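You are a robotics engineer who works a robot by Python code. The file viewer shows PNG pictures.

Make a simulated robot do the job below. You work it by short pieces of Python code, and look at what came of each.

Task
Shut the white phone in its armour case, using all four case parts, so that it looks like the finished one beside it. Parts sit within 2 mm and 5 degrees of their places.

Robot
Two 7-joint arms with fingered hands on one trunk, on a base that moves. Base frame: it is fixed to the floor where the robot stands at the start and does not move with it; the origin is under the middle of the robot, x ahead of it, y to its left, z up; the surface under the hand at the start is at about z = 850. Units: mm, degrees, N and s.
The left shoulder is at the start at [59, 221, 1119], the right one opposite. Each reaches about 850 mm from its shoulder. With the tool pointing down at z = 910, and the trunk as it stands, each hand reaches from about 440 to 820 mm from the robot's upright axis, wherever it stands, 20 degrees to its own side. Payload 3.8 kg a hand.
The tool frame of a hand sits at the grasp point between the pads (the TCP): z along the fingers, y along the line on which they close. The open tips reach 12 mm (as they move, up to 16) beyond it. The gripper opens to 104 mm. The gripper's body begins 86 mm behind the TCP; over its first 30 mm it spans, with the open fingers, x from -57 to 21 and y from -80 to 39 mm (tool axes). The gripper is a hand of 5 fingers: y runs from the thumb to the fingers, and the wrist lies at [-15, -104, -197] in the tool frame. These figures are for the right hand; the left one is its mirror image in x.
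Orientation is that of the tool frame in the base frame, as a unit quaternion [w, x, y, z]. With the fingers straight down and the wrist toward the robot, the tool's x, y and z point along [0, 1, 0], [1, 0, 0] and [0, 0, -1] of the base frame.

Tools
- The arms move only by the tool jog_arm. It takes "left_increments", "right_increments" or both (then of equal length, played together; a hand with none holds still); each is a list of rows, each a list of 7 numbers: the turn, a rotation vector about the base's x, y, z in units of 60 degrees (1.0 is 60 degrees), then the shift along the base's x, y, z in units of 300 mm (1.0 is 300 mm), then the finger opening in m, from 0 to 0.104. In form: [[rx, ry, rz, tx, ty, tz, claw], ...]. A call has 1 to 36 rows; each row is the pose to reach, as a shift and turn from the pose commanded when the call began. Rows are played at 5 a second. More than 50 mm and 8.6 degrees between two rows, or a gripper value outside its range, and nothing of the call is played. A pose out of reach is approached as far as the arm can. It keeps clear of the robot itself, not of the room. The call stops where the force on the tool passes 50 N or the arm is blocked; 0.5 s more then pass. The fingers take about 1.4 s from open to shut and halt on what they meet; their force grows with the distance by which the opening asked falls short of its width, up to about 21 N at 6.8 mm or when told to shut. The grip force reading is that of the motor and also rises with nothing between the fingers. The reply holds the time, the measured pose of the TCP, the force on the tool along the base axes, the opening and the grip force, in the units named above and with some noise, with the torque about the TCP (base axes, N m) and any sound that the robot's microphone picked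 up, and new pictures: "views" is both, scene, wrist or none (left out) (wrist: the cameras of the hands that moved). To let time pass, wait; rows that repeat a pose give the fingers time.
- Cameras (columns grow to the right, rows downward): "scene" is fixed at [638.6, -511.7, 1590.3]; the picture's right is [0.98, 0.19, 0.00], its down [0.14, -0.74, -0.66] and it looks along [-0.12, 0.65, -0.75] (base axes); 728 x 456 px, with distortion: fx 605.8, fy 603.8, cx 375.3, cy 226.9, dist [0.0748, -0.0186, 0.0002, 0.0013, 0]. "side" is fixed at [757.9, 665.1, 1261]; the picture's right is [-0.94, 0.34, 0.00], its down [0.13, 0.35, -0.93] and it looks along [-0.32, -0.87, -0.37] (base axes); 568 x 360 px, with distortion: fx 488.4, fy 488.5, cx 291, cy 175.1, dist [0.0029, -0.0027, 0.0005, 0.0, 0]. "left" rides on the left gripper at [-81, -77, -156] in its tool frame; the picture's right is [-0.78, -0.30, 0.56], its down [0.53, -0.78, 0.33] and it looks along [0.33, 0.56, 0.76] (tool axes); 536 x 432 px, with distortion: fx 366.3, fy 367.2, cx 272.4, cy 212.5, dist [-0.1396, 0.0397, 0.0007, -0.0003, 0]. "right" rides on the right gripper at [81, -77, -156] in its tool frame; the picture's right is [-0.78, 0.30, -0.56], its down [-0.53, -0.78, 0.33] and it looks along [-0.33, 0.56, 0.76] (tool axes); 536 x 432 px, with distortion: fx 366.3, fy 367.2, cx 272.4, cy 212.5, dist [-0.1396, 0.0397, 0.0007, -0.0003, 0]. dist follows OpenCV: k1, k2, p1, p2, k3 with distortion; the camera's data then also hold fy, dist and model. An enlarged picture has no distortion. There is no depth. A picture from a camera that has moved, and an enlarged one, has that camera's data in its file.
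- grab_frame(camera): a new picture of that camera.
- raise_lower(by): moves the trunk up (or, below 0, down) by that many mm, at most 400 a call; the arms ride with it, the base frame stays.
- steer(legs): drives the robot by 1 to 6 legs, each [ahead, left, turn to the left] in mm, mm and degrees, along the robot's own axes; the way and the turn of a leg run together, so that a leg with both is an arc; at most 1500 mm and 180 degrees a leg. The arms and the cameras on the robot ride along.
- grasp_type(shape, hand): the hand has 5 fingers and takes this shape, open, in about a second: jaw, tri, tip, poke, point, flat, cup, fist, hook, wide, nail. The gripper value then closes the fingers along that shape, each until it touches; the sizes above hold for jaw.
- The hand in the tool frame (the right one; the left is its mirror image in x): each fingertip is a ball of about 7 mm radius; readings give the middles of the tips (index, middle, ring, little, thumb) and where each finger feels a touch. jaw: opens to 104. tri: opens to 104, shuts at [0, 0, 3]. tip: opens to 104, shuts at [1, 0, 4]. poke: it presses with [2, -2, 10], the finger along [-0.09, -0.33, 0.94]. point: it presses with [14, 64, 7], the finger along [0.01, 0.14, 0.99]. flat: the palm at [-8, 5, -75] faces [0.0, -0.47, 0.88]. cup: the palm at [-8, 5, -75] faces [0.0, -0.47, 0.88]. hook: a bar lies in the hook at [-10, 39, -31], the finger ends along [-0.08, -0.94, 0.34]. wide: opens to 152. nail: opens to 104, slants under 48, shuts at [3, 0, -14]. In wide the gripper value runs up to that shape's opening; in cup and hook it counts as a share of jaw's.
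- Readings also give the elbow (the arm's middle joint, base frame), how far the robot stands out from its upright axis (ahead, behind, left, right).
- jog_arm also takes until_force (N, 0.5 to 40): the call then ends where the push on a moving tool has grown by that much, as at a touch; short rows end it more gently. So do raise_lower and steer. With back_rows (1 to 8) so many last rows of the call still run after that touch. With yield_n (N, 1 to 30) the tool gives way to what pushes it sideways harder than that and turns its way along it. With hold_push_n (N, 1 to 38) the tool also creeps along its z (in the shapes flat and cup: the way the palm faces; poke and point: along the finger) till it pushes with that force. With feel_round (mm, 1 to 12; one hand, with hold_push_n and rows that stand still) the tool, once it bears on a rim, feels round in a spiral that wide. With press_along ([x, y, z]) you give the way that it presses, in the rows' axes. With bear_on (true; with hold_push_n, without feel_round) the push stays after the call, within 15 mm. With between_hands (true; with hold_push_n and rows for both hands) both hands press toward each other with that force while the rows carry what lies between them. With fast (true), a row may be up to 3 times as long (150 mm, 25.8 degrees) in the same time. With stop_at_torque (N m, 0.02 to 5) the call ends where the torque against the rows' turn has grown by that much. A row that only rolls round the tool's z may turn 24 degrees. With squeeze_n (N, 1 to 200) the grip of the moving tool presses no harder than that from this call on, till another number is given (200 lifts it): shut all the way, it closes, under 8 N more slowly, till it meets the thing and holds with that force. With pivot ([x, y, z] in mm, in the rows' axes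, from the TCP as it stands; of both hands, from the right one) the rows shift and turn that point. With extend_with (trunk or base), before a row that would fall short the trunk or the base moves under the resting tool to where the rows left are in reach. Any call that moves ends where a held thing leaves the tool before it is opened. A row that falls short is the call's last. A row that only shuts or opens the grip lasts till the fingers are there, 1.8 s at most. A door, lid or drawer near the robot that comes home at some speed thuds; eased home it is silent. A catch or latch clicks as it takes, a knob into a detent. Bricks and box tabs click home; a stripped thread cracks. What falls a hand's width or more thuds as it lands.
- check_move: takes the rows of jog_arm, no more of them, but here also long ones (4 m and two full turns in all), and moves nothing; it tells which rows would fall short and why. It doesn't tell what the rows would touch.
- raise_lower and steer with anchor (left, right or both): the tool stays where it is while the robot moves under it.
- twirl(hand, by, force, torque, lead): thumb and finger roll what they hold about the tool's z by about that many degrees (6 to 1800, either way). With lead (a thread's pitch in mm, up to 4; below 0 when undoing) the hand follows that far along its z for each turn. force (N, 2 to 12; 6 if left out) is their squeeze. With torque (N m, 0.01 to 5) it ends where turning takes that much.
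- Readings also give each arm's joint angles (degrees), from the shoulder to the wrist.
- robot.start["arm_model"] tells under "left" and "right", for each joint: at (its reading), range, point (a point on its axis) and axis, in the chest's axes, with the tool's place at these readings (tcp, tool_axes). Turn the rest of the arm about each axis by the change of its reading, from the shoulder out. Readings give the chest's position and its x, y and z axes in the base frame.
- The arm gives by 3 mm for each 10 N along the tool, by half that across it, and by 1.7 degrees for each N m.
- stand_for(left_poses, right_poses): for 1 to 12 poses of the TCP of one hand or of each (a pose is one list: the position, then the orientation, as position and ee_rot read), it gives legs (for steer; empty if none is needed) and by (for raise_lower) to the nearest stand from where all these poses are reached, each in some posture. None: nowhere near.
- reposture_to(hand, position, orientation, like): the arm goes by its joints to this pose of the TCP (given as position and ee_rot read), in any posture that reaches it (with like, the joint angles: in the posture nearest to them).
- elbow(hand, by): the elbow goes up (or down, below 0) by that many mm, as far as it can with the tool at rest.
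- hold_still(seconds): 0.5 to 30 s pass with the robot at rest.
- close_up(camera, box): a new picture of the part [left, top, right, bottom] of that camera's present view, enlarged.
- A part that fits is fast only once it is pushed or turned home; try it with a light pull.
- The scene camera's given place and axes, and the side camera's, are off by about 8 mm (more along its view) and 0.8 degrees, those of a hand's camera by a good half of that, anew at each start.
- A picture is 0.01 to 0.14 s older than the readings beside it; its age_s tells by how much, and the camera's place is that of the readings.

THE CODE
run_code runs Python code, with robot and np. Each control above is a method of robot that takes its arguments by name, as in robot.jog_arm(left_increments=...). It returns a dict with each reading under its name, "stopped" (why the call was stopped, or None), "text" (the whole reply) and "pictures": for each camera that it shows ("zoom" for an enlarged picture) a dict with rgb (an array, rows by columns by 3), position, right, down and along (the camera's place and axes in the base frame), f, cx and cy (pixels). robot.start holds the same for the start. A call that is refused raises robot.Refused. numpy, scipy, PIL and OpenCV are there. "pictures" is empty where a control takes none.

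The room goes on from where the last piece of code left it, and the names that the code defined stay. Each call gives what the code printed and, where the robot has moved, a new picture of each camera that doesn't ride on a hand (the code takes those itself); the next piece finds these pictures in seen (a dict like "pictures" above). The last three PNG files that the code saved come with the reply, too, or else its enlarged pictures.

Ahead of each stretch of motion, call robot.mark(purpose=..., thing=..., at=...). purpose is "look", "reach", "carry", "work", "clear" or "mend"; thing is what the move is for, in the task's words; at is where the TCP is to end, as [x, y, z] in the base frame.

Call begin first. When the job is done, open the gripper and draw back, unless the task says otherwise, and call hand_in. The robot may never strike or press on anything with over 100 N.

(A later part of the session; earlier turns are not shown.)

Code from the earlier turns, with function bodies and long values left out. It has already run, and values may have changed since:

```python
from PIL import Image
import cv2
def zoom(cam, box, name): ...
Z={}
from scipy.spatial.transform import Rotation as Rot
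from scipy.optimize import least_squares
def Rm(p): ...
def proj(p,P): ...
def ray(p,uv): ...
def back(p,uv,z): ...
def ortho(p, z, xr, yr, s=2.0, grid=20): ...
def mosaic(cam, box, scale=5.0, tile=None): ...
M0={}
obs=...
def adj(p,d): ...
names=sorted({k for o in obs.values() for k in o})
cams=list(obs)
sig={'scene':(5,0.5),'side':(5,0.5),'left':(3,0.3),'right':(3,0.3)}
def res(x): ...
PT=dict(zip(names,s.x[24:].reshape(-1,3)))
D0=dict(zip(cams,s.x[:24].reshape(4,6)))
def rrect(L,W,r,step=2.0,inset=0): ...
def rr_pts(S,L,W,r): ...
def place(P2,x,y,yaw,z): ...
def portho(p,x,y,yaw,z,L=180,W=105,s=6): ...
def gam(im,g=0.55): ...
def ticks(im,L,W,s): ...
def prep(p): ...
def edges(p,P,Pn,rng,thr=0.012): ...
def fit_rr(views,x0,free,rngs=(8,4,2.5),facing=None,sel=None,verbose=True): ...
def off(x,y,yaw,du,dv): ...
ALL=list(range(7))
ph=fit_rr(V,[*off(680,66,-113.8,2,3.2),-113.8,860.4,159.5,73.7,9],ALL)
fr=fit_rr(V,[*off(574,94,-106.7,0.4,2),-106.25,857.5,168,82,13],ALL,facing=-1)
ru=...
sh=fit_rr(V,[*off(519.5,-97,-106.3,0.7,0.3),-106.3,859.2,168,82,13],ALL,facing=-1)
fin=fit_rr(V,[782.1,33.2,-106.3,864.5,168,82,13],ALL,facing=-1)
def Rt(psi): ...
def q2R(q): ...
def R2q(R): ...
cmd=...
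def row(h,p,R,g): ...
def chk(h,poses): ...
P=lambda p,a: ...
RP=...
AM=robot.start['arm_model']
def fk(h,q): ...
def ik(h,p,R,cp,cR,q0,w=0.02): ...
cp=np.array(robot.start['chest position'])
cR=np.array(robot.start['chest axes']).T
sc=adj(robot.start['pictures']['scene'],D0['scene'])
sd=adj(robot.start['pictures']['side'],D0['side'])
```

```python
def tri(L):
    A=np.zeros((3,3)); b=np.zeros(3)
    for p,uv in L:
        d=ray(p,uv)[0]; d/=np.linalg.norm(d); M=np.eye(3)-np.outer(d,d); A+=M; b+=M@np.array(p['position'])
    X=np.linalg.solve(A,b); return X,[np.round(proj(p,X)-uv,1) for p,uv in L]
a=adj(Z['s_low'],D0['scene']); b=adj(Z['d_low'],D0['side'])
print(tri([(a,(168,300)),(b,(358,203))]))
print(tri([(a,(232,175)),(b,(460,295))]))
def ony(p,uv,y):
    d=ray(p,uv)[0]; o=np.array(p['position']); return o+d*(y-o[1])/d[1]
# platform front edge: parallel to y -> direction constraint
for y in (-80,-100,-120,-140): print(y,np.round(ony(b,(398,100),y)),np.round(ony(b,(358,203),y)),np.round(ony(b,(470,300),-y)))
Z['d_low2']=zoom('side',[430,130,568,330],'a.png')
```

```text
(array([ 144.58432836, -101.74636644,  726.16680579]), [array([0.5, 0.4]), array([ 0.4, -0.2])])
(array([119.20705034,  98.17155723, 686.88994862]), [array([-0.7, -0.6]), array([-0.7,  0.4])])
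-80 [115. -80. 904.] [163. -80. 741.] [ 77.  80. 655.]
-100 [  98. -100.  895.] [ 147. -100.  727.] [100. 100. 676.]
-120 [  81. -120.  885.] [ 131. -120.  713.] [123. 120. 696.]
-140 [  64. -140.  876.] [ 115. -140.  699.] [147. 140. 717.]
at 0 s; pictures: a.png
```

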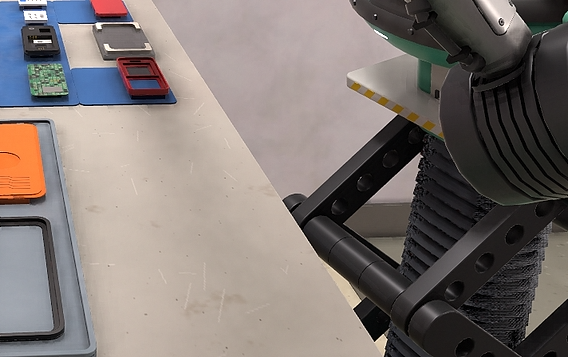

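```python
poses=[((682,63,862),-23.9),((575,93,866),-16.3),((620,-50,910),-60),((651,-157,862),-106.1),((651,-157,910),-106.1),((520,-98,864),-16.3),((637,-47,856),-16.3)]
for bx,by_,th,dz in [(0,-120,-16,0),(10,-160,-16,0),(0,-200,-16,0),(30,-120,-16,0),(-10,-240,-16,0),(10,-160,-25,0)]:
    Rz=Rot.from_euler('z',th,degrees=True).as_matrix()
    c=Rz@cp+[bx,by_,dz]; q=np.array(AM['left']['at'])
    print('stand',bx,by_,th,'edge dist',round(258-(bx*.96-by_*.28)))
    for p,a in poses:
        q,e,ea,J=ik('left',p,Rt(a),c,Rz@cR,q); print('   ',p,a,np.round(q),round(e,1),round(ea,1),'elbow',np.round(J[3]))
```

```text
stand 0 -120 -16 edge dist 224
    (682, 63, 862) -23.9 [ 41.  44. -11.  90.  47. -76.   1.] 0.0 0.0 elbow [302. 229. 950.]
    (575, 93, 866) -16.3 [ 13.  44.  11. 118.  42. -84.  12.] 0.0 0.0 elbow [214. 263. 915.]
    (620, -50, 910) -60 [ 47.  31.  -9.  95.  56. -93. -25.] 0.0 0.0 elbow [327. 167. 935.]
    (651, -157, 862) -106.1 [ 72.  11. -20.  45.  61. -97. -77.] 0.0 0.0 elbow [ 388.   48. 1009.]
    (651, -157, 910) -106.1 [  76.   12.  -20.   46.   62. -102.  -74.] 0.0 0.0 elbow [ 394.   48. 1026.]
    (520, -98, 864) -16.3 [  22.   -1.   -7.  125.   -4. -101.    5.] 0.0 0.0 elbow [201.  45. 840.]
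    (637, -47, 856) -16.3 [ 36.   5.   3. 102.   6. -92.  -2.] 0.0 0.0 elbow [274.  60. 872.]
stand 10 -160 -16 edge dist 204
    (682, 63, 862) -23.9 [ 35.  44.  -2.  91.  48. -78.  -5.] 0.0 0.0 elbow [296. 197. 940.]
    (575, 93, 866) -16.3 [  9.  39.  21. 118.  43. -87.   3.] 0.0 0.0 elbow [204. 214. 899.]
    (620, -50, 910) -60 [ 42.  31.  -2.  98.  57. -97. -29.] 0.0 0.0 elbow [322. 137. 924.]
    (651, -157, 862) -106.1 [  66.   15.  -16.   55.   61. -102.  -77.] 0.0 0.0 elbow [388.  35. 985.]
    (651, -157, 910) -106.1 [  70.   16.  -15.   56.   61. -106.  -73.] 0.0 0.0 elbow [ 396.   33. 1003.]
    (520, -98, 864) -16.3 [  18.   -1.   -1.  130.   -1. -102.   -0.] 0.0 0.0 elbow [194.  12. 835.]
    (637, -47, 856) -16.3 [ 33.   6.   9. 106.   8. -93.  -7.] 0.0 0.0 elbow [273.  29. 865.]
stand 0 -200 -16 edge dist 202
    (682, 63, 862) -23.9 [ 36.  44.   2.  86.  50. -78. -12.] 0.0 0.0 elbow [287. 159. 944.]
    (575, 93, 866) -16.3 [ 10.  38.  26. 113.  45. -87.  -4.] 0.0 0.0 elbow [196. 172. 898.]
    (620, -50, 910) -60 [ 42.  33.   3.  94.  58. -98. -34.] 0.0 0.0 elbow [311. 106. 928.]
    (651, -157, 862) -106.1 [  66.   18.  -13.   52.   60. -105.  -81.] 0.0 0.0 elbow [380.   9. 989.]
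    (651, -157, 910) -106.1 [  70.   18.  -12.   54.   61. -109.  -77.] 0.0 0.0 elbow [ 388.    7. 1007.]
    (520, -98, 864) -16.3 [  19.   -3.    8.  130.    1. -102.   -8.] 0.0 0.0 elbow [185. -34. 835.]
    (637, -47, 856) -16.3 [ 35.   5.  16. 104.   8. -94. -14.] 0.0 0.0 elbow [269. -12. 868.]
stand 30 -120 -16 edge dist 196
    (682, 63, 862) -23.9 [ 34.  43.  -5.  98.  46. -79.   2.] 0.0 0.0 elbow [311. 235. 935.]
    (575, 93, 866) -16.3 [  8.  40.  16. 125.  41. -87.  11.] 0.0 0.0 elbow [220. 256. 899.]
    (620, -50, 910) -60 [ 42.  30.  -6. 103.  55. -95. -22.] 0.0 0.0 elbow [340. 170. 919.]
    (651, -157, 862) -106.1 [  64.   13.  -19.   60.   62. -100.  -71.] 0.0 0.0 elbow [402.  64. 974.]
    (651, -157, 910) -106.1 [  68.   13.  -18.   61.   63. -104.  -67.] 0.0 0.0 elbow [411.  62. 992.]
    (520, -98, 864) -16.3 [  18.    2.  -10.  131.   -3. -102.    9.] 0.0 0.0 elbow [216.  62. 834.]
    (637, -47, 856) -16.3 [ 31.   7.   1. 110.   7. -94.   1.] 0.0 0.0 elbow [285.  74. 861.]
stand -10 -240 -16 edge dist 200
    (682, 63, 862) -23.9 [ 38.  45.   5.  79.  52. -78. -18.] 0.0 0.0 elbow [281. 123. 952.]
    (575, 93, 866) -16.3 [ 12.  39.  30. 107.  47. -87. -11.] 0.0 0.0 elbow [192. 134. 902.]
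    (620, -50, 910) -60 [  43.   35.    7.   90.   59. -100.  -40.] 0.0 0.0 elbow [302.  76. 935.]
    (651, -157, 862) -106.1 [  68.   21.  -10.   48.   59. -106.  -86.] 0.0 0.0 elbow [373. -18. 998.]
    (651, -157, 910) -106.1 [  72.   21.  -10.   50.   59. -111.  -82.] 0.0 0.0 elbow [ 381.  -19. 1016.]
    (520, -98, 864) -16.3 [  21.   -4.   16.  129.    4. -103.  -16.] 0.0 0.0 elbow [183. -80. 838.]
    (637, -47, 856) -16.3 [ 37.   5.  22. 101.   9. -94. -21.] 0.0 0.0 elbow [269. -50. 874.]
stand 10 -160 -25 edge dist 204
    (682, 63, 862) -23.9 [ 23.  36.  23.  98.  41. -87. -13.] 0.0 0.0 elbow [304. 148. 903.]
    (575, 93, 866) -16.3 [  5.  26.  40. 123.  38. -95.  -8.] 0.0 0.0 elbow [217. 147. 864.]
    (620, -50, 910) -60 [  32.   30.   17.  105.   53. -104.  -32.] 0.0 0.0 elbow [331. 103. 900.]
    (651, -157, 862) -106.1 [  55.   22.   -1.   68.   57. -108.  -74.] 0.0 0.0 elbow [396.  24. 949.]
    (651, -157, 910) -106.1 [  60.   22.   -1.   70.   58. -113.  -70.] 0.0 0.0 elbow [407.  19. 967.]
    (520, -98, 864) -16.3 [  13.   -3.   11.  137.   -2. -103.   -5.] 0.0 0.0 elbow [193. -14. 830.]
    (637, -47, 856) -16.3 [ 28.   6.  22. 114.   7. -96. -11.] 0.0 0.0 elbow [279.   4. 853.]
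at 0 s; pictures: none, as the robot has not moved
```

```python
def ik2(h,p,R,cp,cR,q0,ez):
    pl=cR.T@(np.array(p)-cp); Rl=cR.T@R; rg=np.array(AM[h]['range'])
    def r(q):
        a,B,J=fk(h,q); m=np.minimum(q-rg[:,0],rg[:,1]-q)
        return np.r_[a-pl,np.degrees(Rot.from_matrix(B@Rl.T).as_rotvec())*5,0.003*((cR@J[3]+cp)[2]-ez),0.03*np.maximum(0,20-m)]
    s=least_squares(r,np.clip(q0,rg[:,0]+.1,rg[:,1]-.1),bounds=(rg[:,0],rg[:,1]))
    return s.x,np.linalg.norm(s.fun[:3]),np.linalg.norm(s.fun[3:6])/5,(fk(h,s.x)[2]@cR.T+cp)
for h,bx,by_,th,dz in [('right',70,0,0,0),('right',80,80,0,0),('right',110,140,-16,0),('left',30,-100,-16,0),('left',50,-60,-16,0),('left',40,-120,0,0),('left',30,-100,-16,40)]:
    Rz=Rot.from_euler('z',th,degrees=True).as_matrix()
    c=Rz@cp+[bx,by_,dz]; q=np.array(AM[h]['at'])
    print(h,'stand',bx,by_,th,dz,'edge dist',round(258-(bx*.96-by_*.28)))
    for p,a in poses:
        q,e,ea,J=ik2(h,p,Rt(a),c,Rz@cR,q,1060); print('   ',p,a,np.round(q),round(e,1),round(ea,1),'elbow',np.round(J[3]))
```

```text
right stand 70 0 0 0 edge dist 191
    (682, 63, 862) -23.9 [  87.    0.  -83.   66. -141.   90.  -92.] 0.0 0.0 elbow [ 415. -193. 1060.]
    (575, 93, 866) -16.3 [  92.    5.  -91.   91. -135.   96.  -79.] 0.0 0.0 elbow [ 419. -217. 1076.]
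    (620, -50, 910) -60 [ 113.   13. -108.   85. -104.  101.  -50.] 0.0 0.0 elbow [ 414. -257. 1176.]
    (651, -157, 862) -106.1 [ 113.    8. -127.   60.  -78.  100.  -30.] 0.0 0.0 elbow [ 417. -239. 1169.]
    (651, -157, 910) -106.1 [ 119.    8. -128.   62.  -75.  102.  -32.] 0.0 0.0 elbow [ 411. -240. 1198.]
    (520, -98, 864) -16.3 [  87.   45.  -89.  129. -139.   96.  -82.] 0.0 0.0 elbow [ 351. -406. 1069.]
    (637, -47, 856) -16.3 [  87.   28.  -86.   98. -139.   88.  -93.] 0.0 0.0 elbow [ 394. -331. 1060.]
right stand 80 80 0 0 edge dist 204
    (682, 63, 862) -23.9 [  87.   17.  -84.   83. -139.   91.  -91.] 0.0 0.0 elbow [ 421. -196. 1060.]
    (575, 93, 866) -16.3 [  91.   21.  -91.  107. -135.   96.  -79.] 0.0 0.0 elbow [ 419. -217. 1076.]
    (620, -50, 910) -60 [ 113.   28. -107.   98. -109.  101.  -52.] 0.0 0.0 elbow [ 405. -253. 1171.]
    (651, -157, 862) -106.1 [ 114.   23. -124.   72.  -87.  100.  -31.] 0.0 0.0 elbow [ 413. -232. 1171.]
    (651, -157, 910) -106.1 [ 121.   22. -127.   73.  -82.  101.  -33.] 0.0 0.0 elbow [ 405. -230. 1204.]
    (520, -98, 864) -16.3 [  76.   62.  -78.  136. -141.   90.  -92.] 0.0 0.0 elbow [ 288. -387. 1060.]
    (637, -47, 856) -16.3 [  84.   42.  -83.  108. -139.   85.  -97.] 0.0 0.0 elbow [ 366. -316. 1060.]
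right stand 110 140 -16 0 edge dist 192
    (682, 63, 862) -23.9 [  88.    6.  -86.   81. -139.   86.  -97.] 0.0 0.0 elbow [ 381. -170. 1060.]
    (575, 93, 866) -16.3 [  88.   14.  -89.  107. -139.   93.  -88.] 0.0 0.0 elbow [ 368. -205. 1060.]
    (620, -50, 910) -60 [ 107.   19. -100.   94. -116.  100.  -62.] 0.0 0.0 elbow [ 361. -230. 1150.]
    (651, -157, 862) -106.1 [ 109.    9. -119.   61.  -92.   99.  -42.] 0.0 0.0 elbow [ 380. -186. 1154.]
    (651, -157, 910) -106.1 [ 117.    8. -122.   62.  -86.  100.  -43.] 0.0 0.0 elbow [ 374. -183. 1188.]
    (520, -98, 864) -16.3 [  81.   54.  -82.  130. -139.   83. -102.] 0.0 0.0 elbow [ 224. -351. 1060.]
    (637, -47, 856) -16.3 [  86.   31.  -86.  102. -137.   78. -106.] 0.0 0.0 elbow [ 318. -282. 1060.]
left stand 30 -100 -16 0 edge dist 201
    (682, 63, 862) -23.9 [ 66.  69. -58.  99.  65. -56.  22.] 0.0 0.0 elbow [ 330.  318. 1060.]
    (575, 93, 866) -16.3 [ 127.   91. -127.  125.   58.  -53.   45.] 0.0 0.0 elbow [ 252.  370. 1112.]
    (620, -50, 910) -60 [ 73.  61. -59. 102.  84. -63.  -8.] 0.0 0.0 elbow [ 361.  289. 1060.]
    (651, -157, 862) -106.1 [ 85.  29. -73.  57. 108. -76. -68.] 0.0 0.0 elbow [ 432.  138. 1060.]
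    (651, -157, 910) -106.1 [ 84.  28. -61.  59. 100. -84. -64.] 0.0 0.0 elbow [ 432.  133. 1060.]
    (520, -98, 864) -16.3 [ 79.  58. -79. 129.  42. -79.  73.] 0.0 0.0 elbow [ 375.  271. 1060.]
    (637, -47, 856) -16.3 [ 77.  59. -74. 108.  49. -66.  54.] 0.0 0.0 elbow [ 370.  278. 1060.]
left stand 50 -60 -16 0 edge dist 193
    (682, 63, 862) -23.9 [ 69.  67. -63. 104.  60. -58.  31.] 0.0 0.0 elbow [ 359.  351. 1060.]
    (575, 93, 866) -16.3 [ 18.  79. -15. 130.  51. -65.  47.] 0.0 0.0 elbow [ 282.  400. 1060.]
    (620, -50, 910) -60 [ 76.  58. -63. 106.  80. -62.  -0.] 0.0 0.0 elbow [ 393.  314. 1060.]
    (651, -157, 862) -106.1 [ 86.  27. -75.  60. 107. -73. -63.] 0.0 0.0 elbow [ 453.  164. 1060.]
    (651, -157, 910) -106.1 [ 85.  25. -64.  62. 100. -80. -59.] 0.0 0.0 elbow [ 454.  159. 1060.]
    (520, -98, 864) -16.3 [ 83.  49. -84. 128.  41. -84.  79.] 0.0 0.0 elbow [ 419.  275. 1060.]
    (637, -47, 856) -16.3 [ 80.  54. -78. 110.  46. -69.  60.] 0.0 0.0 elbow [ 406.  297. 1060.]
left stand 40 -120 0 0 edge dist 186
    (682, 63, 862) -23.9 [ 82.  46. -75.  85.  68. -55.  16.] 0.0 0.0 elbow [ 313.  293. 1060.]
    (575, 93, 866) -16.3 [ 72.  65. -67. 115.  58. -60.  36.] 0.0 0.0 elbow [ 233.  355. 1060.]
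    (620, -50, 910) -60 [ 83.  39. -69.  89.  86. -64. -15.] 0.0 0.0 elbow [ 336.  263. 1060.]
    (651, -157, 862) -106.1 [ 90.  -4. -71.  21. 105. -83. -84.] 0.0 0.0 elbow [ 385.   51. 1081.]
    (651, -157, 910) -106.1 [ 90.  -4. -54.  26.  89. -90. -79.] 0.0 0.0 elbow [ 387.   56. 1089.]
    (520, -98, 864) -16.3 [ 85.  39. -86. 119.  44. -75.  67.] 0.0 0.0 elbow [ 336.  263. 1060.]
    (637, -47, 856) -16.3 [ 85.  38. -82.  96.  52. -63.  48.] 0.0 0.0 elbow [ 340.  257. 1060.]
left stand 30 -100 -16 40 edge dist 201
    (682, 63, 862) -23.9 [ 50.  64. -44.  97.  59. -56.  20.] 0.0 0.0 elbow [ 324.  309. 1060.]
    (575, 93, 866) -16.3 [ -0.  71.   1. 123.  48. -61.  36.] 0.0 0.0 elbow [ 235.  358. 1060.]
    (620, -50, 910) -60 [ 59.  57. -48. 101.  77. -63. -10.] 0.0 0.0 elbow [ 353.  281. 1060.]
    (651, -157, 862) -106.1 [ 76.  25. -59.  55.  95. -79. -70.] 0.0 0.0 elbow [ 422.  124. 1060.]
    (651, -157, 910) -106.1 [ 75.  24. -48.  58.  88. -87. -66.] 0.0 0.0 elbow [ 422.  119. 1060.]
    (520, -98, 864) -16.3 [ 65.  56. -72. 127.  33. -79.  71.] 0.0 0.0 elbow [ 363.  269. 1060.]
    (637, -47, 856) -16.3 [ 63.  56. -64. 106.  42. -65.  51.] 0.0 0.0 elbow [ 360.  272. 1060.]
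at 0 s; pictures: none, as the robot has not moved
```

```python
LOG=[]
def show(r,h='left'):
    LOG.append({k:v for k,v in r.items() if k!='pictures'})
    R=q2R(r[h+'_ee_rot']); yaw=np.degrees(np.arctan2(R[1,1],R[0,1]))
    print('t',r['clock'],'stop',r['stopped'],'pos',r[h+'_position'],'yaw %.2f'%yaw,'zaxis',np.round(np.degrees(R[:2,2]),2),'F',r[h+'_ft_force'],'T',r[h+'_ft_torque'],'w',r[h+'_grip_width'],'gf',r[h+'_grasp_force'])
    print('   tips',r[h+'_fingertips'],'elbow',r[h+'_elbow'],'q',r[h+'_joint angles'],'chest',r['chest position'])
    known=('clock','left_','right_','trunk travel','robot x','stands out','chest ')
    ex=[l for l in r['text'].split('\n') if not l.startswith(known)]
    ex+=[f'{k}: {v}' for k,v in r.items() if k.startswith(h) and k not in robot.start]
    if ex: print('   ',ex)
robot.mark(purpose='reach',thing='white phone',at=[682,63,864])
r=robot.grasp_type(shape='tri',hand='left'); show(r)
print(r['text'])
```

```text
t 0.9 stop None pos [572.7, 174.9, 1120.5] yaw 0.00 zaxis [0. 0.] F [-0.4, 0.0, 0.4] T [0.02, -0.01, -0.01] w 102.2 gf 0.0
   tips [[-8.2, 58.7, 3.3], [8.7, 58.5, 3.3], [25.6, -8.0, -49.7], [36.2, -9.7, -56.3], [-0.3, -58.6, 2.2]] elbow [325.9, 334.4, 1060.0] q [81.8, 25.8, -28.4, 97.2, 40.3, -115.1, 32.0] chest [19.4, -0.0, 1126.1]
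clock: 0.9
left_position: [572.7, 174.9, 1120.5]
left_ee_rot: [0.0, 0.707, 0.707, 0.0]
left_ft_force: [-0.4, 0.0, 0.4]
left_ft_torque: [0.02, -0.01, -0.01]
left_grip_width: 102.2
left_grasp_force: 0.0
left_shape: tri
left_fingertips: [[-8.2, 58.7, 3.3], [8.7, 58.5, 3.3], [25.6, -8.0, -49.7], [36.2, -9.7, -56.3], [-0.3, -58.6, 2.2]]
left_joint angles: [81.8, 25.8, -28.4, 97.2, 40.3, -115.1, 32.0]
left_elbow: [325.9, 334.4, 1060.0]
right_position: [479.5, -211.4, 1094.5]
right_ee_rot: [0.001, 0.707, 0.707, 0.001]
right_ft_force: [0.6, -0.8, 0.0]
right_ft_torque: [0.01, -0.04, -0.02]
right_grip_width: 103.8
right_grasp_force: 0.1
right_shape: jaw
right_fingertips: [[5.5, 58.1, 3.5], [-11.9, 58.4, 4.4], [-28.0, 58.9, -0.6], [-43.1, 56.7, -19.1], [-0.5, -59.0, 2.0]]
right_joint angles: [83.3, 54.8, -38.5, 120.7, -112.7, 106.5, -130.8]
right_elbow: [241.0, -449.1, 1089.6]
trunk travel left (down, up): [-200.0, 256.0]
robot x, y, heading: [-0.3, 4.2, -0.1]
stands out: [648.0, 330.0, 411.0, 528.0]
chest position: [19.4, -0.0, 1126.1]
chest axes: [[0.9851, 0.0, -0.1722], [0.0, 1.0, 0.0], [0.1722, 0.0, 0.9851]]
at 1 s; pictures: scene, side
```

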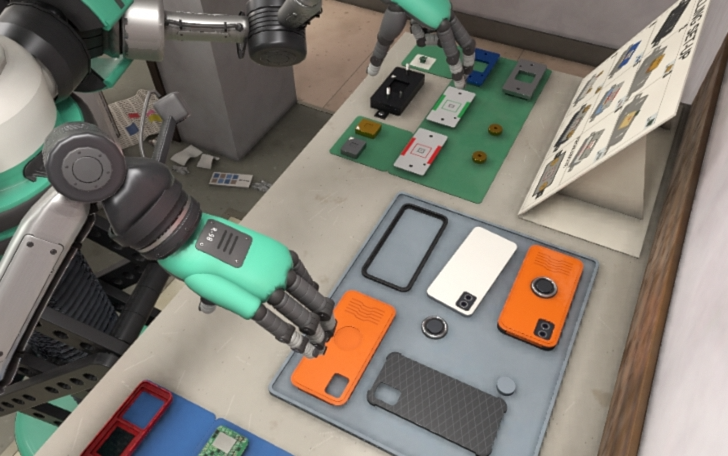

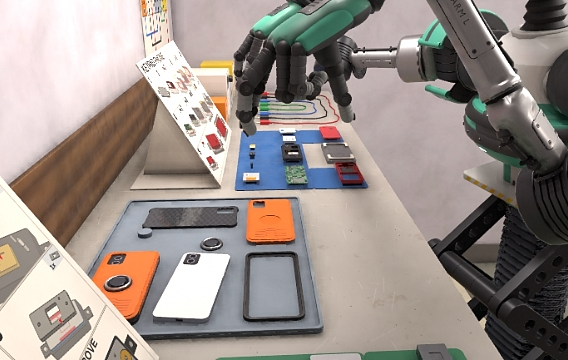

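```python
from scipy.spatial.transform import Slerp
def path(h,pts,R,g,n,ease=True,rot_span=(0,1),g_span=(0,1)):
    """Bezier through control pts (last is the goal)"""
    p0,R0,g0=cmd[h]; C=np.array([p0]+[np.array(p,float) for p in pts])
    def bez(t):
        B=C.copy()
        while len(B)>1: B=B[:-1]*(1-t)+B[1:]*t
        return B[0]
    tt=np.linspace(0,1,200); PP=np.array([bez(t) for t in tt]); sl=np.r_[0,np.cumsum(np.linalg.norm(np.diff(PP,axis=0),axis=1))]
    sl=sl/sl[-1] if sl[-1]>1e-6 else tt
    S=Slerp([0,1],Rot.from_matrix([R0,R])); out=[]
    for i in range(1,n+1):
        u=i/n; s=(3*u*u-2*u**3) if ease else u
        f=lambda sp:float(np.clip((s-sp[0])/(sp[1]-sp[0]),0,1))
        out.append((bez(np.interp(s,sl,tt)),S(f(rot_span)).as_matrix(),g0+(g-g0)*f(g_span)))
    return out
def play(h,W,**kw):
    rows=[row(h,*w) for w in W]
    r=robot.jog_arm(**{h+'_increments':rows},**kw)
    if r['stopped'] is None and 'hold_push_n' not in kw and 'yield_n' not in kw:
        cmd[h]=[np.array(W[-1][0],float),W[-1][1],W[-1][2]]
    else:
        cmd[h]=[np.array(r[h+'_position'],float),W[-1][1],W[-1][2]]
    show(r,h); return r
W=path('left',[(682.2,63,1000),(682.2,63,900)],Rt(-23.87),0.086,10)
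print(robot.check_move(left_increments=[row('left',*w) for w in W])['text'])
r=play('left',W)
p=robot.grab_frame(camera='left')['pictures']['left']; Image.fromarray(p['rgb']).resize((1072,864),Image.LANCZOS).save('a.png')
```

```text
every row is in reach
left fingertips at the last pose, as now bent (base frame): [[731.0, 32.0, 897.0], [739.0, 47.0, 896.0], [684.0, 89.0, 950.0], [687.0, 99.0, 956.0], [627.0, 86.0, 898.0]]
t 3.5 stop None pos [681.6, 63.2, 899.7] yaw -23.67 zaxis [ 0.22 -0.13] F [0.7, -1.1, 0.2] T [-0.01, -0.03, 0.02] w 86.3 gf 0.0
   tips [[-9.3, 49.4, 3.7], [8.4, 50.4, 4.0], [25.3, -6.4, -55.5], [35.8, -7.9, -61.5], [-0.5, -51.1, 2.9]] elbow [321.2, 284.7, 1000.2] q [71.0, 15.8, -43.9, 70.2, 41.6, -74.0, 11.0] chest [19.3, -0.1, 1126.6]
    ["left joints allow a turn about the tool's z of: [50.0, -90.0]", "left joints allow a turn about the tool's z of: [50.0, -90.0]"]
at 3 s; pictures: scene, side, a.png
```

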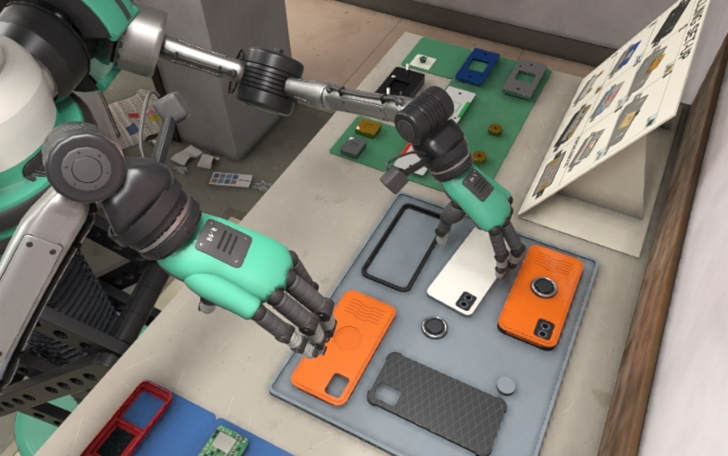

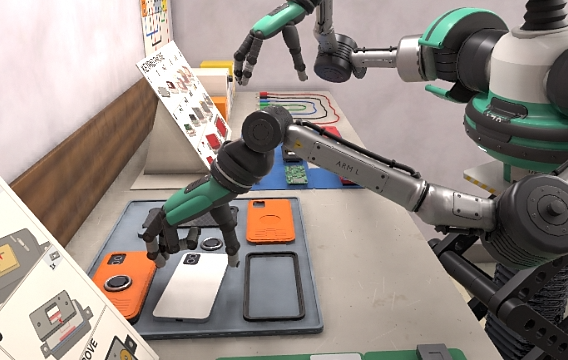

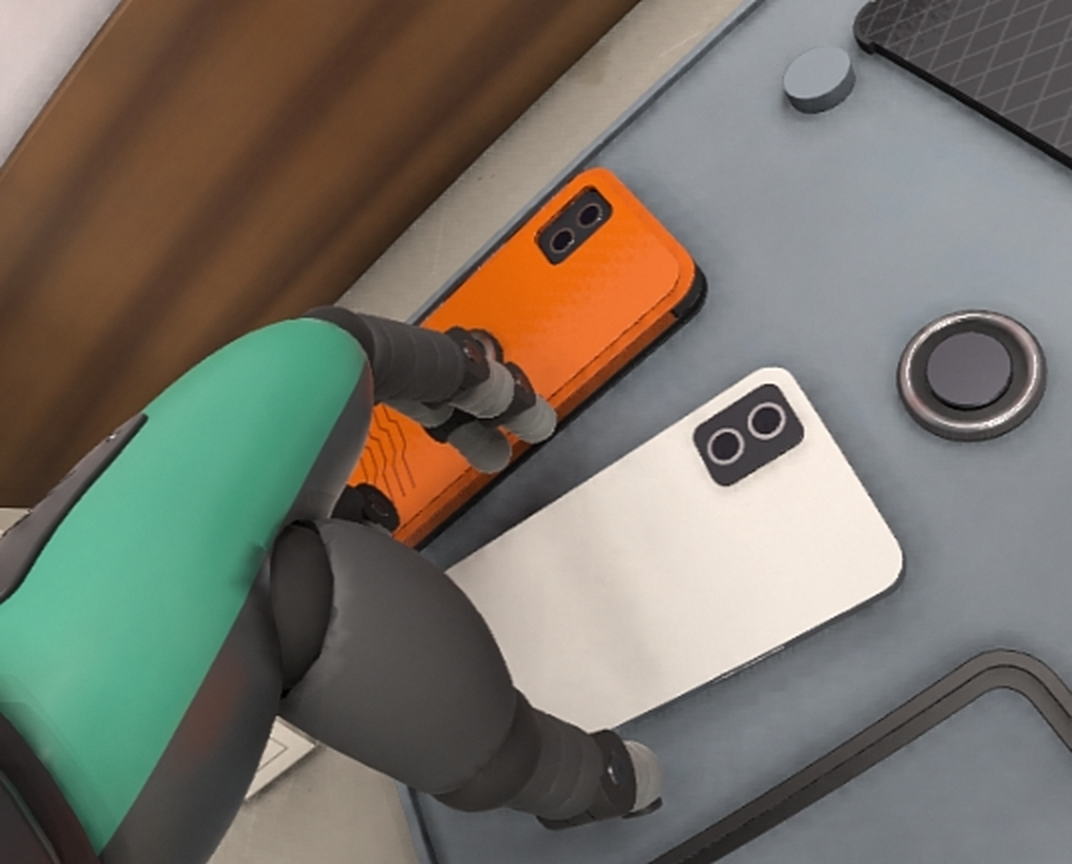

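```python
def tipsW(r,h='left'):
    return np.array(r[h+'_fingertips'])@q2R(r[h+'_ee_rot']).T+np.array(r[h+'_position'])
def zoom_at(cam,X,scale=6,cal=True):
    base={'scene':sc,'side':sd}.get(cam)
    if base is None: base=robot.grab_frame(camera=cam)['pictures'][cam]
    H,W=base['rgb'].shape[:2]; u,v=proj(base,X); w,h=W/scale/2,H/scale/2
    u=np.clip(u,w,W-w); v=np.clip(v,h,H-h)
    p=robot.close_up(camera=cam,box=[int(round(x)) for x in (u-w,v-h,u+w,v+h)])['pictures']['zoom']
    return adj(p,D0[cam]) if (cal and cam in('scene','side')) else p
def ball(im,p,X,rad=7,col=(0,255,0)):
    uv=proj(p,X); d=(X-np.array(p['position']))@np.array(p['along'])
    cv2.circle(im,(int(uv[0]*16),int(uv[1]*16)),int(16*p['f']*rad/d),col,1,cv2.LINE_AA,4)
r1=r; T=tipsW(r1); print(np.round(T,1))
H1={}
ims=[]
for cam in ('scene','side'):
    rowi=[]
    for k,X in (('f',T[:2].mean(0)),('t',T[4])):
        p=zoom_at(cam,X); H1[cam+k]=p; im=p['rgb'].copy()
        for Y in T[[0,1,4]]: ball(im,p,Y)
        u,v=proj(p,X).astype(int); im=cv2.copyMakeBorder(im,200,200,200,200,cv2.BORDER_CONSTANT)[v+200-130:v+200+90,u+200-110:u+200+110]
        rowi.append(cv2.resize(im,None,fx=3,fy=3,interpolation=cv2.INTER_CUBIC))
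    ims.append(np.hstack(rowi))
Image.fromarray(np.vstack(ims)).save('a.png')
```

```text
[[723.1  34.8 896.2]
 [731.1  50.7 895.9]
 [685.7  89.1 955.2]
 [688.5  99.3 961.1]
 [634.6  83.2 896.6]]
at 3 s; pictures: a.png
```

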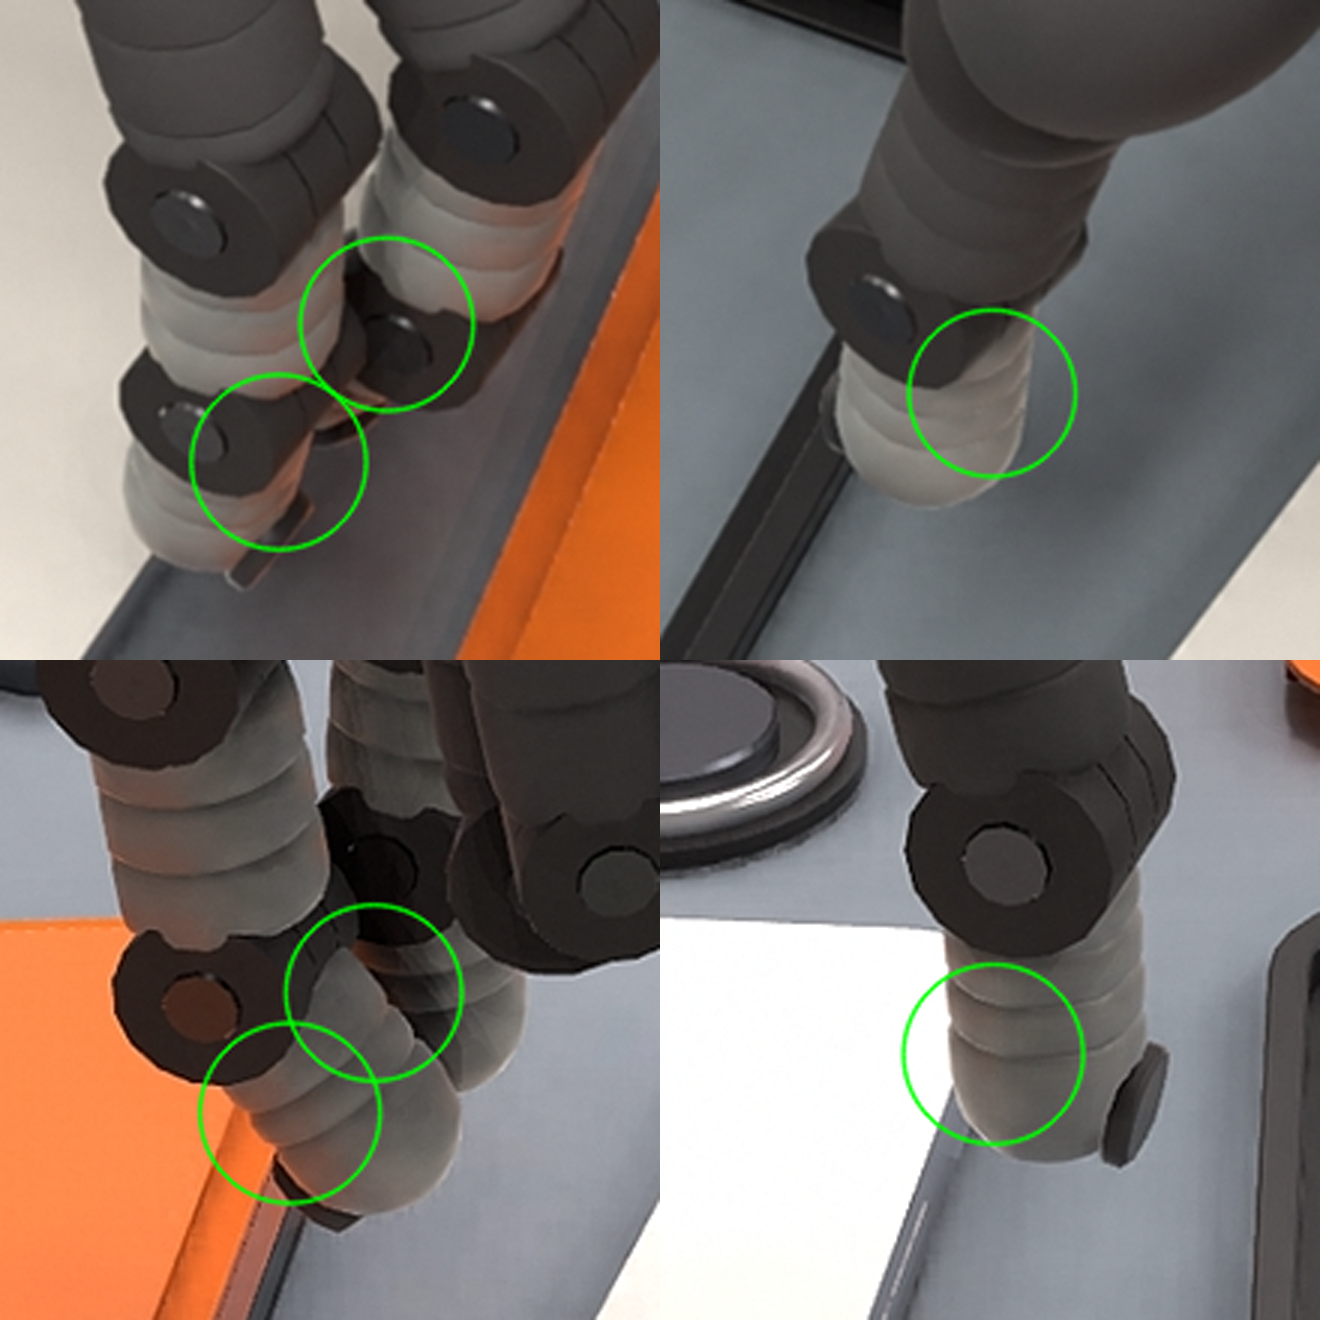

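```python
M1=mosaic('left',[215,10,536,432],3.0)
print(M1['rgb'].shape, M1['position'])
im=M1['rgb'].copy()
for Y in T[[0,1,4]]: ball(im,M1,Y)
Image.fromarray(im).save('a.png')
```

```text
(1448, 1212, 3) [ 575.4   19.3 1054.7]
at 3 s; pictures: a.png
```

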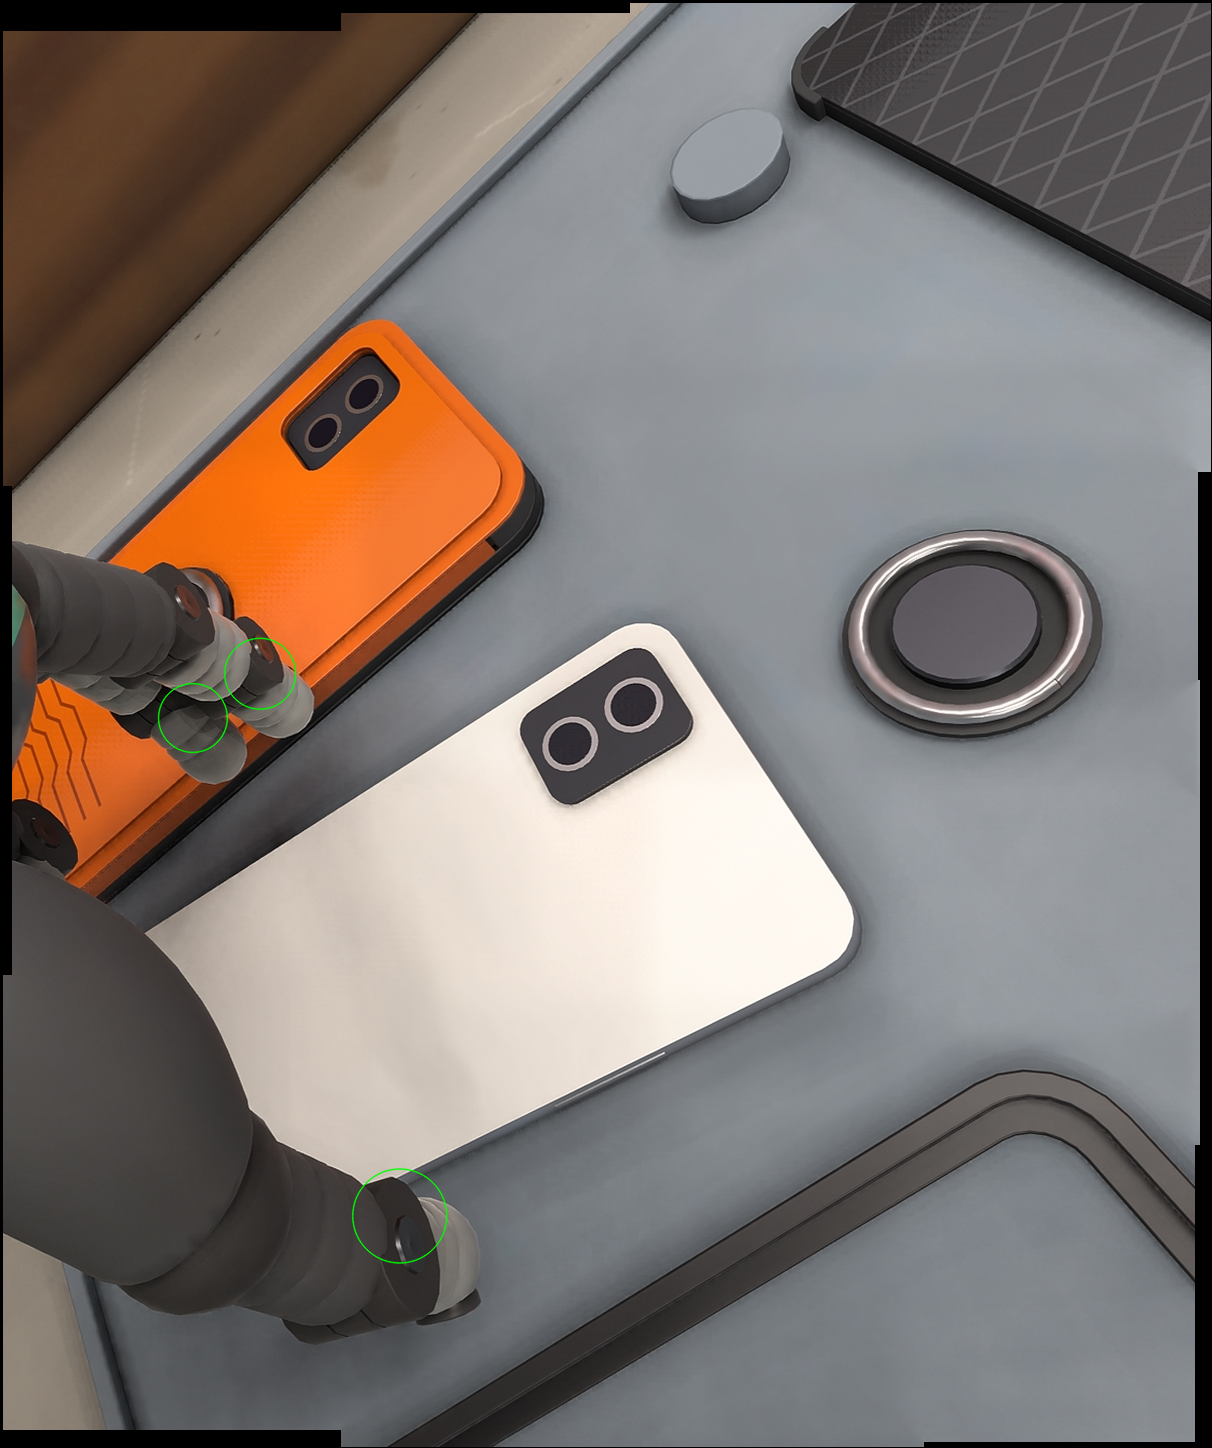

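```python
R_he_nom=None
def tool_from_cam(p):
    # tool rotation from the picture's nominal camera axes
    u,s_,vt=np.linalg.svd(Rm(p)); return (u@vt).T@B_he
B0=Rm(M0['left']); u,s_,vt=np.linalg.svd(B0); B0=u@vt
B_he=B0@Rt(0)   # rows: cam axes in tool frame
t_he=Rt(0).T@(np.array(M0['left']['position'])-np.array(robot.start['left_position'])); print(t_he)
def adjh(p,d):
    Rtool=tool_from_cam(p)
    return adj(p,np.r_[Rtool@d[:3],Rtool@d[3:]])
def raw(p,cam):
    q=dict(p)
    for k in ('position','right','down','along'): q[k]=robot.start['pictures'][cam][k]
    return q
obs1=dict(pA=(569.5,743.5),pB=(633.5,704.5),fA=(322.5,432.5),fB=(364.5,393.5),hub=(967,622),puck=(727,154),f5m=(100,806))
def unz(key,X,xy,o):
    u,v=proj(H1[key],X).astype(int); return np.array([u-110+(xy[0]-o[0]+.5)/3-.5,v-130+(xy[1]-o[1]+.5)/3-.5])
Tf=T[:2].mean(0)
tipobs=[('scene',raw(H1['scenef'],'scene'),T[0],unz('scenef',Tf,(210,489),(0,0))),
('scene',raw(H1['scenet'],'scene'),T[4],unz('scenet',T[4],(930,418),(660,0))),
('side',raw(H1['sidef'],'side'),T[1],unz('sidef',Tf,(368,1120),(0,660))),
('side',raw(H1['sidef'],'side'),T[0],unz('sidef',Tf,(438,1003),(0,660))),
('side',raw(H1['sidet'],'side'),T[4],unz('sidet',T[4],(1047,1066),(660,660))),
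('left',M1,T[0],(279,703)),('left',M1,T[1],(212,749)),('left',M1,T[4],(432,1250))]
def cam_(c,p,D): return adjh(p,D[c]) if c=='left' else adj(p,D[c])
def res2(x):
    D=dict(zip(cams,x[:24].reshape(4,6))); E=x[24:36].reshape(2,6); P=x[36:].reshape(-1,3); r=[]
    for c in cams:
        q=cam_(c,M0[c],D)
        if c=='left': q=adj(q,E[0])
        for n,uv in obs[c].items(): r+=list((proj(q,P[names.index(n)])-uv)/0.8)
        r+=list(D[c][:3]/sig[c][0])+list(D[c][3:]/sig[c][1])
    q=adj(cam_('left',M1,D),E[1])
    for n,uv in obs1.items(): r+=list((proj(q,P[names.index(n)])-uv)/0.8)
    for e in E: r+=list(e[:3]/0.2)+list(e[3:]/0.05)
    for c,p,X,uv in tipobs: r+=list((proj(cam_(c,p,D),X)-uv)/3.0)
    z=lambda n:P[names.index(n)][2]
    for g in (['s1m','s1p','s5m','s5p','rec'],['f1m','f1p','f5m','f5p'],['pA','pB'],['fA','fB']):
        r+=[(z(n)-z(g[0]))/0.05 for n in g[1:]]
    r+=[(z('fA')-z('pA')-1.2)/0.2]
    return np.array(r)
s2=least_squares(res2,np.r_[np.zeros(36),np.array([PT[n] for n in names]).ravel()],loss='soft_l1')
print(np.round(s2.x[:36].reshape(6,6),2)); print('rms',np.sqrt(np.mean(s2.fun**2)), np.abs(s2.fun).max())
PTn=dict(zip(names,s2.x[36:].reshape(-1,3)))
for n in names: print(n,np.round(PTn[n],1),np.round(PTn[n]-PT[n],1))
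D1=dict(zip(cams,s2.x[:24].reshape(4,6)))
for c,p,X,uv in tipobs: print(c,np.round(proj(cam_(c,p,D1),X)-uv,1))
cov=np.linalg.inv(s2.jac.T@s2.jac); print(np.round(np.sqrt(np.diag(cov))[36:].reshape(-1,3),1)[8])
```

```text
[ -81.9  -78.6 -154.2]
[[ 2.47  0.53  6.51 -0.32  0.09 -0.6 ]
 [ 6.59  5.36 -2.31 -0.32  0.47  0.05]
 [ 2.3   4.24 -3.12 -0.33 -0.28  0.56]
 [ 2.29  3.95  5.61 -0.29 -0.04  0.29]
 [ 0.02 -0.06  0.05 -0.04 -0.02  0.  ]
 [ 0.    0.04 -0.1   0.02  0.01 -0.  ]]
rms 0.7573088237317714 3.1244228851372213
f1m [781.7 108.1 868.4] [5.4 1.3 2.7]
f1p [832.7  93.  868.4] [5.6 1.  2.7]
f5m [775.3  86.4 868.4] [5.3 1.3 2.7]
f5p [826.5  71.1 868.4] [5.5 1.  2.7]
fA [791.9 -22.2 866.1] [5.  0.8 3. ]
fB [787.9 -35.6 866.1] [4.9 0.7 3. ]
fhub [789.8  42.3 873.3] [5.2 1.1 2.9]
hub [641.  -46.3 860.7] [4.3 1.1 2.9]
pA [683.8   7.9 864.9] [4.8 1.3 2.9]
pB [678.1  -4.8 864.9] [4.7 1.3 2.9]
puck [ 742.1 -119.2  862.5] [4.4 0.5 3.3]
rec [525.5 -88.4 863.4] [3.8 1.4 3. ]
s1m [517.5 -22.2 863.4] [4.  1.7 3. ]
s1p [568.7 -37.7 863.4] [4.1 1.5 3. ]
s5m [511.2 -44.1 863.4] [3.9 1.7 3. ]
s5p [562.3 -59.3 863.4] [4.  1.4 3. ]
scene [-0.  -0.3]
scene [-0.   1.7]
side [-3.5  1.7]
side [0.1 1. ]
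side [ 0.7 -1.1]
left [ 0.4 -1.5]
left [-0.7 -3.3]
left [-2.2  3.7]
[0.4 0.4 0.5]
at 3 s; pictures: none, as the robot has not moved
```

```python
D0=D1
C0={c:cam_(c,M0[c],D0) for c in cams}; C1=adjh(M1,D0['left'])
sc=adj(robot.start['pictures']['scene'],D0['scene']); sd=adj(robot.start['pictures']['side'],D0['side'])
V=[C0[c] for c in cams]; dl=np.array([4.6,1.4,-0.2,2.9,0,0,0])
ph=fit_rr(V,ph+dl,ALL); phb=fit_rr(V,[*ph[:3],ph[3]-8,*ph[4:]],[3],facing=1,rngs=(4,3,2))
print('from hand view:'); fit_rr([C1],ph,[0,1,2],sel=lambda S:(S[:,0]==0)|((S[:,0]==1)&(S[:,1]<0)&(S[:,2]==0))|((S[:,0]==3)&(S[:,1]>0)))
fr=fit_rr(V,fr+dl+[0,.4,0,0,0,0,0],ALL,facing=-1)
fri=fit_rr(V,[*fr[:4],161,75.2,9.7],ALL,rngs=(4,2.5,2))
ru=fit_rr(V,ru+dl+[-.5,-.4,0,0,0,0,0],[0,1,2,3,4,5],sel=lambda S:(S[:,2]==0)&(np.abs(S[:,1])<0.85),rngs=(5,3,2))
sh=fit_rr(V,sh+dl+[-.7,0,0,0,0,0,0],ALL,facing=-1)
sht=fit_rr(V,[*sh[:3],sh[3]+1.5,159.6,73.7,10],ALL,rngs=(4,2.5,2))
fin=fit_rr(V,fin+dl,ALL,facing=-1)
fint=fit_rr(V,[*fin[:3],fin[3]+1.5,159.6,73.7,10],ALL,rngs=(4,2.5,2))
```

```text
[ 687.18   64.67 -114.07  862.84  159.95   74.03    8.99] n 775 med 0.48
[ 687.18   64.67 -114.07  854.65  159.95   74.03    8.99] n 263 med 0.61
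from hand view:
[ 687.46   64.35 -114.03  862.84  159.95   74.03    8.99] n 108 med 0.23
[ 580.18   95.14 -106.46  859.59  170.02   82.42   13.22] n 407 med 0.48
[ 580.06   95.72 -106.42  860.16  161.46   75.19    9.78] n 591 med 0.44
[ 655.08 -156.22  163.48  860.79  164.49   78.61   11.  ] n 476 med 0.43
[ 523.44  -96.44 -106.46  862.26  168.71   82.45   13.25] n 387 med 0.24
[ 523.36  -96.35 -106.47  863.65  159.88   73.83    9.96] n 577 med 0.25
[ 787.72   34.68 -106.45  866.93  168.4    82.59   13.44] n 446 med 0.29
[ 787.6    34.46 -106.45  868.58  160.13   73.85   10.06] n 687 med 0.43
at 3 s; pictures: none, as the robot has not moved
```

```python
straight=lambda S:(S[:,2]==0)&(np.abs(S[:,1])<0.85)
OUT={'ph':[ph.copy(),None,None],'fr':[fr.copy(),-1,None],'ru':[ru.copy(),None,straight],'sh':[sh.copy(),-1,None],'sht':[sht.copy(),None,None],'fin':[fin.copy(),-1,None],'fint':[fint.copy(),None,None],'fri':[fri.copy(),None,None]}
OUT['fr'][0][3:6]=[860.1,168.6,82.4]
keys=list(OUT); SS={}
for k in keys:
    S=rrect(*OUT[k][0][4:7],step=5); SS[k]=S if OUT[k][2] is None else S[OUT[k][2](S)]
nb=len(s2.x); xj=np.r_[s2.x,np.concatenate([OUT[k][0] for k in keys])]
def views_of(x):
    D=dict(zip(cams,x[:24].reshape(4,6))); E=x[24:36].reshape(2,6)
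    return [adj(M0['scene'],D['scene']),adj(M0['side'],D['side']),adj(adjh(M0['left'],D['left']),E[0]),adj(M0['right'],D['right']),adj(adjh(M1,D['left']),E[1])]
for m in list(M0.values())+[M1]: prep(m)
for rng in (4,2.5,2):
    Vs=views_of(xj); EE=[]
    for i,k in enumerate(keys):
        o=xj[nb+7*i:nb+7*i+7]; Q,N=rr_pts(SS[k],*o[4:]); Pp=place(Q,*o[:4]); Pn=place(Q+N,*o[:4])
        for j,p in enumerate(Vs):
            e,n,ok=edges(p,Pp,Pn,rng,thr=0.02)
            if OUT[k][1]: ok&=((np.array(p['position'])-Pp)*(Pn-Pp)).sum(1)*OUT[k][1]>0
            EE.append((i,k,j,e[ok],n[ok],ok))
    def res3(x):
        Vs=views_of(x); r=[res2(x[:nb])]; O=x[nb:].reshape(-1,7)
        PP=[place(rr_pts(SS[k],*o[4:])[0],*o[:4]) for k,o in zip(keys,O)]
        for i,k,j,e,n,ok in EE: r.append(((proj(Vs[j],PP[i][ok])-e)*n).sum(1)/0.8)
        r.append([(O[2,6]-11)/0.1]); r.append((O[1,:4]-O[7,:4])/0.05)
        return np.concatenate(r)
    s3=least_squares(res3,xj,loss='soft_l1',x_scale='jac',max_nfev=15); xj=s3.x
    print(rng,np.median(np.abs(s3.fun)))
print(np.round(xj[:36].reshape(6,6),2))
O=dict(zip(keys,xj[nb:].reshape(-1,7)))
for k in keys: print(k,np.round(O[k],2))
D0=dict(zip(cams,xj[:24].reshape(4,6))); PT=dict(zip(names,xj[36:nb].reshape(-1,3)))
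for c,p,X,uv in tipobs: print(c,np.round(proj(cam_(c,p,D0),X)-uv,1))
print({n:np.round(PT[n],1) for n in ('hub','fhub','rec','puck')})
Vs=views_of(xj); C0=dict(zip(cams,Vs)); C1=Vs[4]
sc=adj(robot.start['pictures']['scene'],D0['scene']); sd=adj(robot.start['pictures']['side'],D0['side'])
ph,fr,ru,sh,sht,fin,fint,fri=[O[k] for k in keys]
phb=fit_rr(Vs[:4],[*ph[:3],ph[3]-8,*ph[4:]],[3],facing=1,rngs=(4,3,2))
```

```text
4 0.23387052814233594
2.5 0.24298244314252387
2 0.27282734844037554
[[ 1.82 -1.33  5.73 -0.2   0.   -0.57]
 [ 4.81  5.61 -0.4  -0.21  0.34  0.13]
 [ 1.58  3.88 -3.25 -0.36 -0.11  0.6 ]
 [ 1.66  2.19  4.32 -0.07 -0.15  0.33]
 [ 0.08 -0.12  0.07 -0.08 -0.02 -0.  ]
 [-0.05  0.1  -0.15  0.04  0.   -0.  ]]
ph [ 687.21   64.55 -114.07  862.83  160.12   74.04    9.08]
fr [ 580.29   95.69 -106.46  859.99  168.51   82.43   13.15]
ru [ 655.27 -156.31  163.53  860.28  164.69   78.62   11.  ]
sh [ 523.49  -96.44 -106.45  861.52  168.81   82.55   13.27]
sht [ 523.45  -96.45 -106.45  862.97  160.     73.84   10.  ]
fin [ 787.86   34.42 -106.46  867.06  168.64   82.6    13.36]
fint [ 787.78   34.37 -106.47  868.55  159.98   74.     10.13]
fri [ 580.18   95.64 -106.45  859.98  161.44   75.45    9.71]
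scene [-0.6 -0.4]
scene [-0.3  1.5]
side [-3.8  1.9]
side [-0.2  1.1]
side [-0.3 -1.2]
left [ 0.1 -0.8]
left [-0.6 -2.7]
left [-2.9  2.6]
{'hub': array([640.9, -46.4, 860.3]), 'fhub': array([789.9,  42.4, 873.4]), 'rec': array([525.5, -88.5, 862.9]), 'puck': array([ 742.2, -119.4,  862.2])}
[ 687.21   64.55 -114.07  854.71  160.12   74.04    9.08] n 256 med 0.32
at 3 s; pictures: none, as the robot has not moved
```

```python
FLOOR=854.8
robot.mark(purpose='reach',thing='white phone',at=[687.2,64.5,866.5])
W=path('left',[(687.5,64.5,890),(687.5,64.5,866.6)],Rt(-24.1),0.080,6,g_span=(0,0.01))
r=play('left',W,until_force=4)
T=tipsW(r); print(np.round(T[[0,1,4]],1))
a=zoom_at('side',[715,55,865],6); b=zoom_at('left',[687,64,862],2)
Image.fromarray(a['rgb']).save('a.png'); Image.fromarray(b['rgb']).save('b.png')
```

```text
t 5.3 stop None pos [687.2, 65.1, 867.4] yaw -24.24 zaxis [ 0.19 -0.29] F [-0.4, -0.1, 0.7] T [-0.01, -0.04, 0.0] w 79.2 gf 0.0
   tips [[-7.8, 47.3, 3.5], [8.3, 46.7, 3.6], [25.3, -6.4, -55.5], [37.4, -7.4, -62.2], [0.0, -48.7, 3.1]] elbow [317.5, 279.7, 990.4] q [68.9, 15.2, -44.4, 67.2, 41.2, -69.7, 8.9] chest [19.2, -0.0, 1126.6]
    ["left joints allow a turn about the tool's z of: [50.0, -80.0]", 'left_touch: [None, [13.0, 46.9, 12.3], None, None, None]', "left joints allow a turn about the tool's z of: [50.0, -80.0]"]
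[[727.1  38.6 864.2]
 [733.2  53.5 864. ]
 [642.8  85.1 864.1]]
at 5 s; pictures: scene, side, a.png, b.png
```

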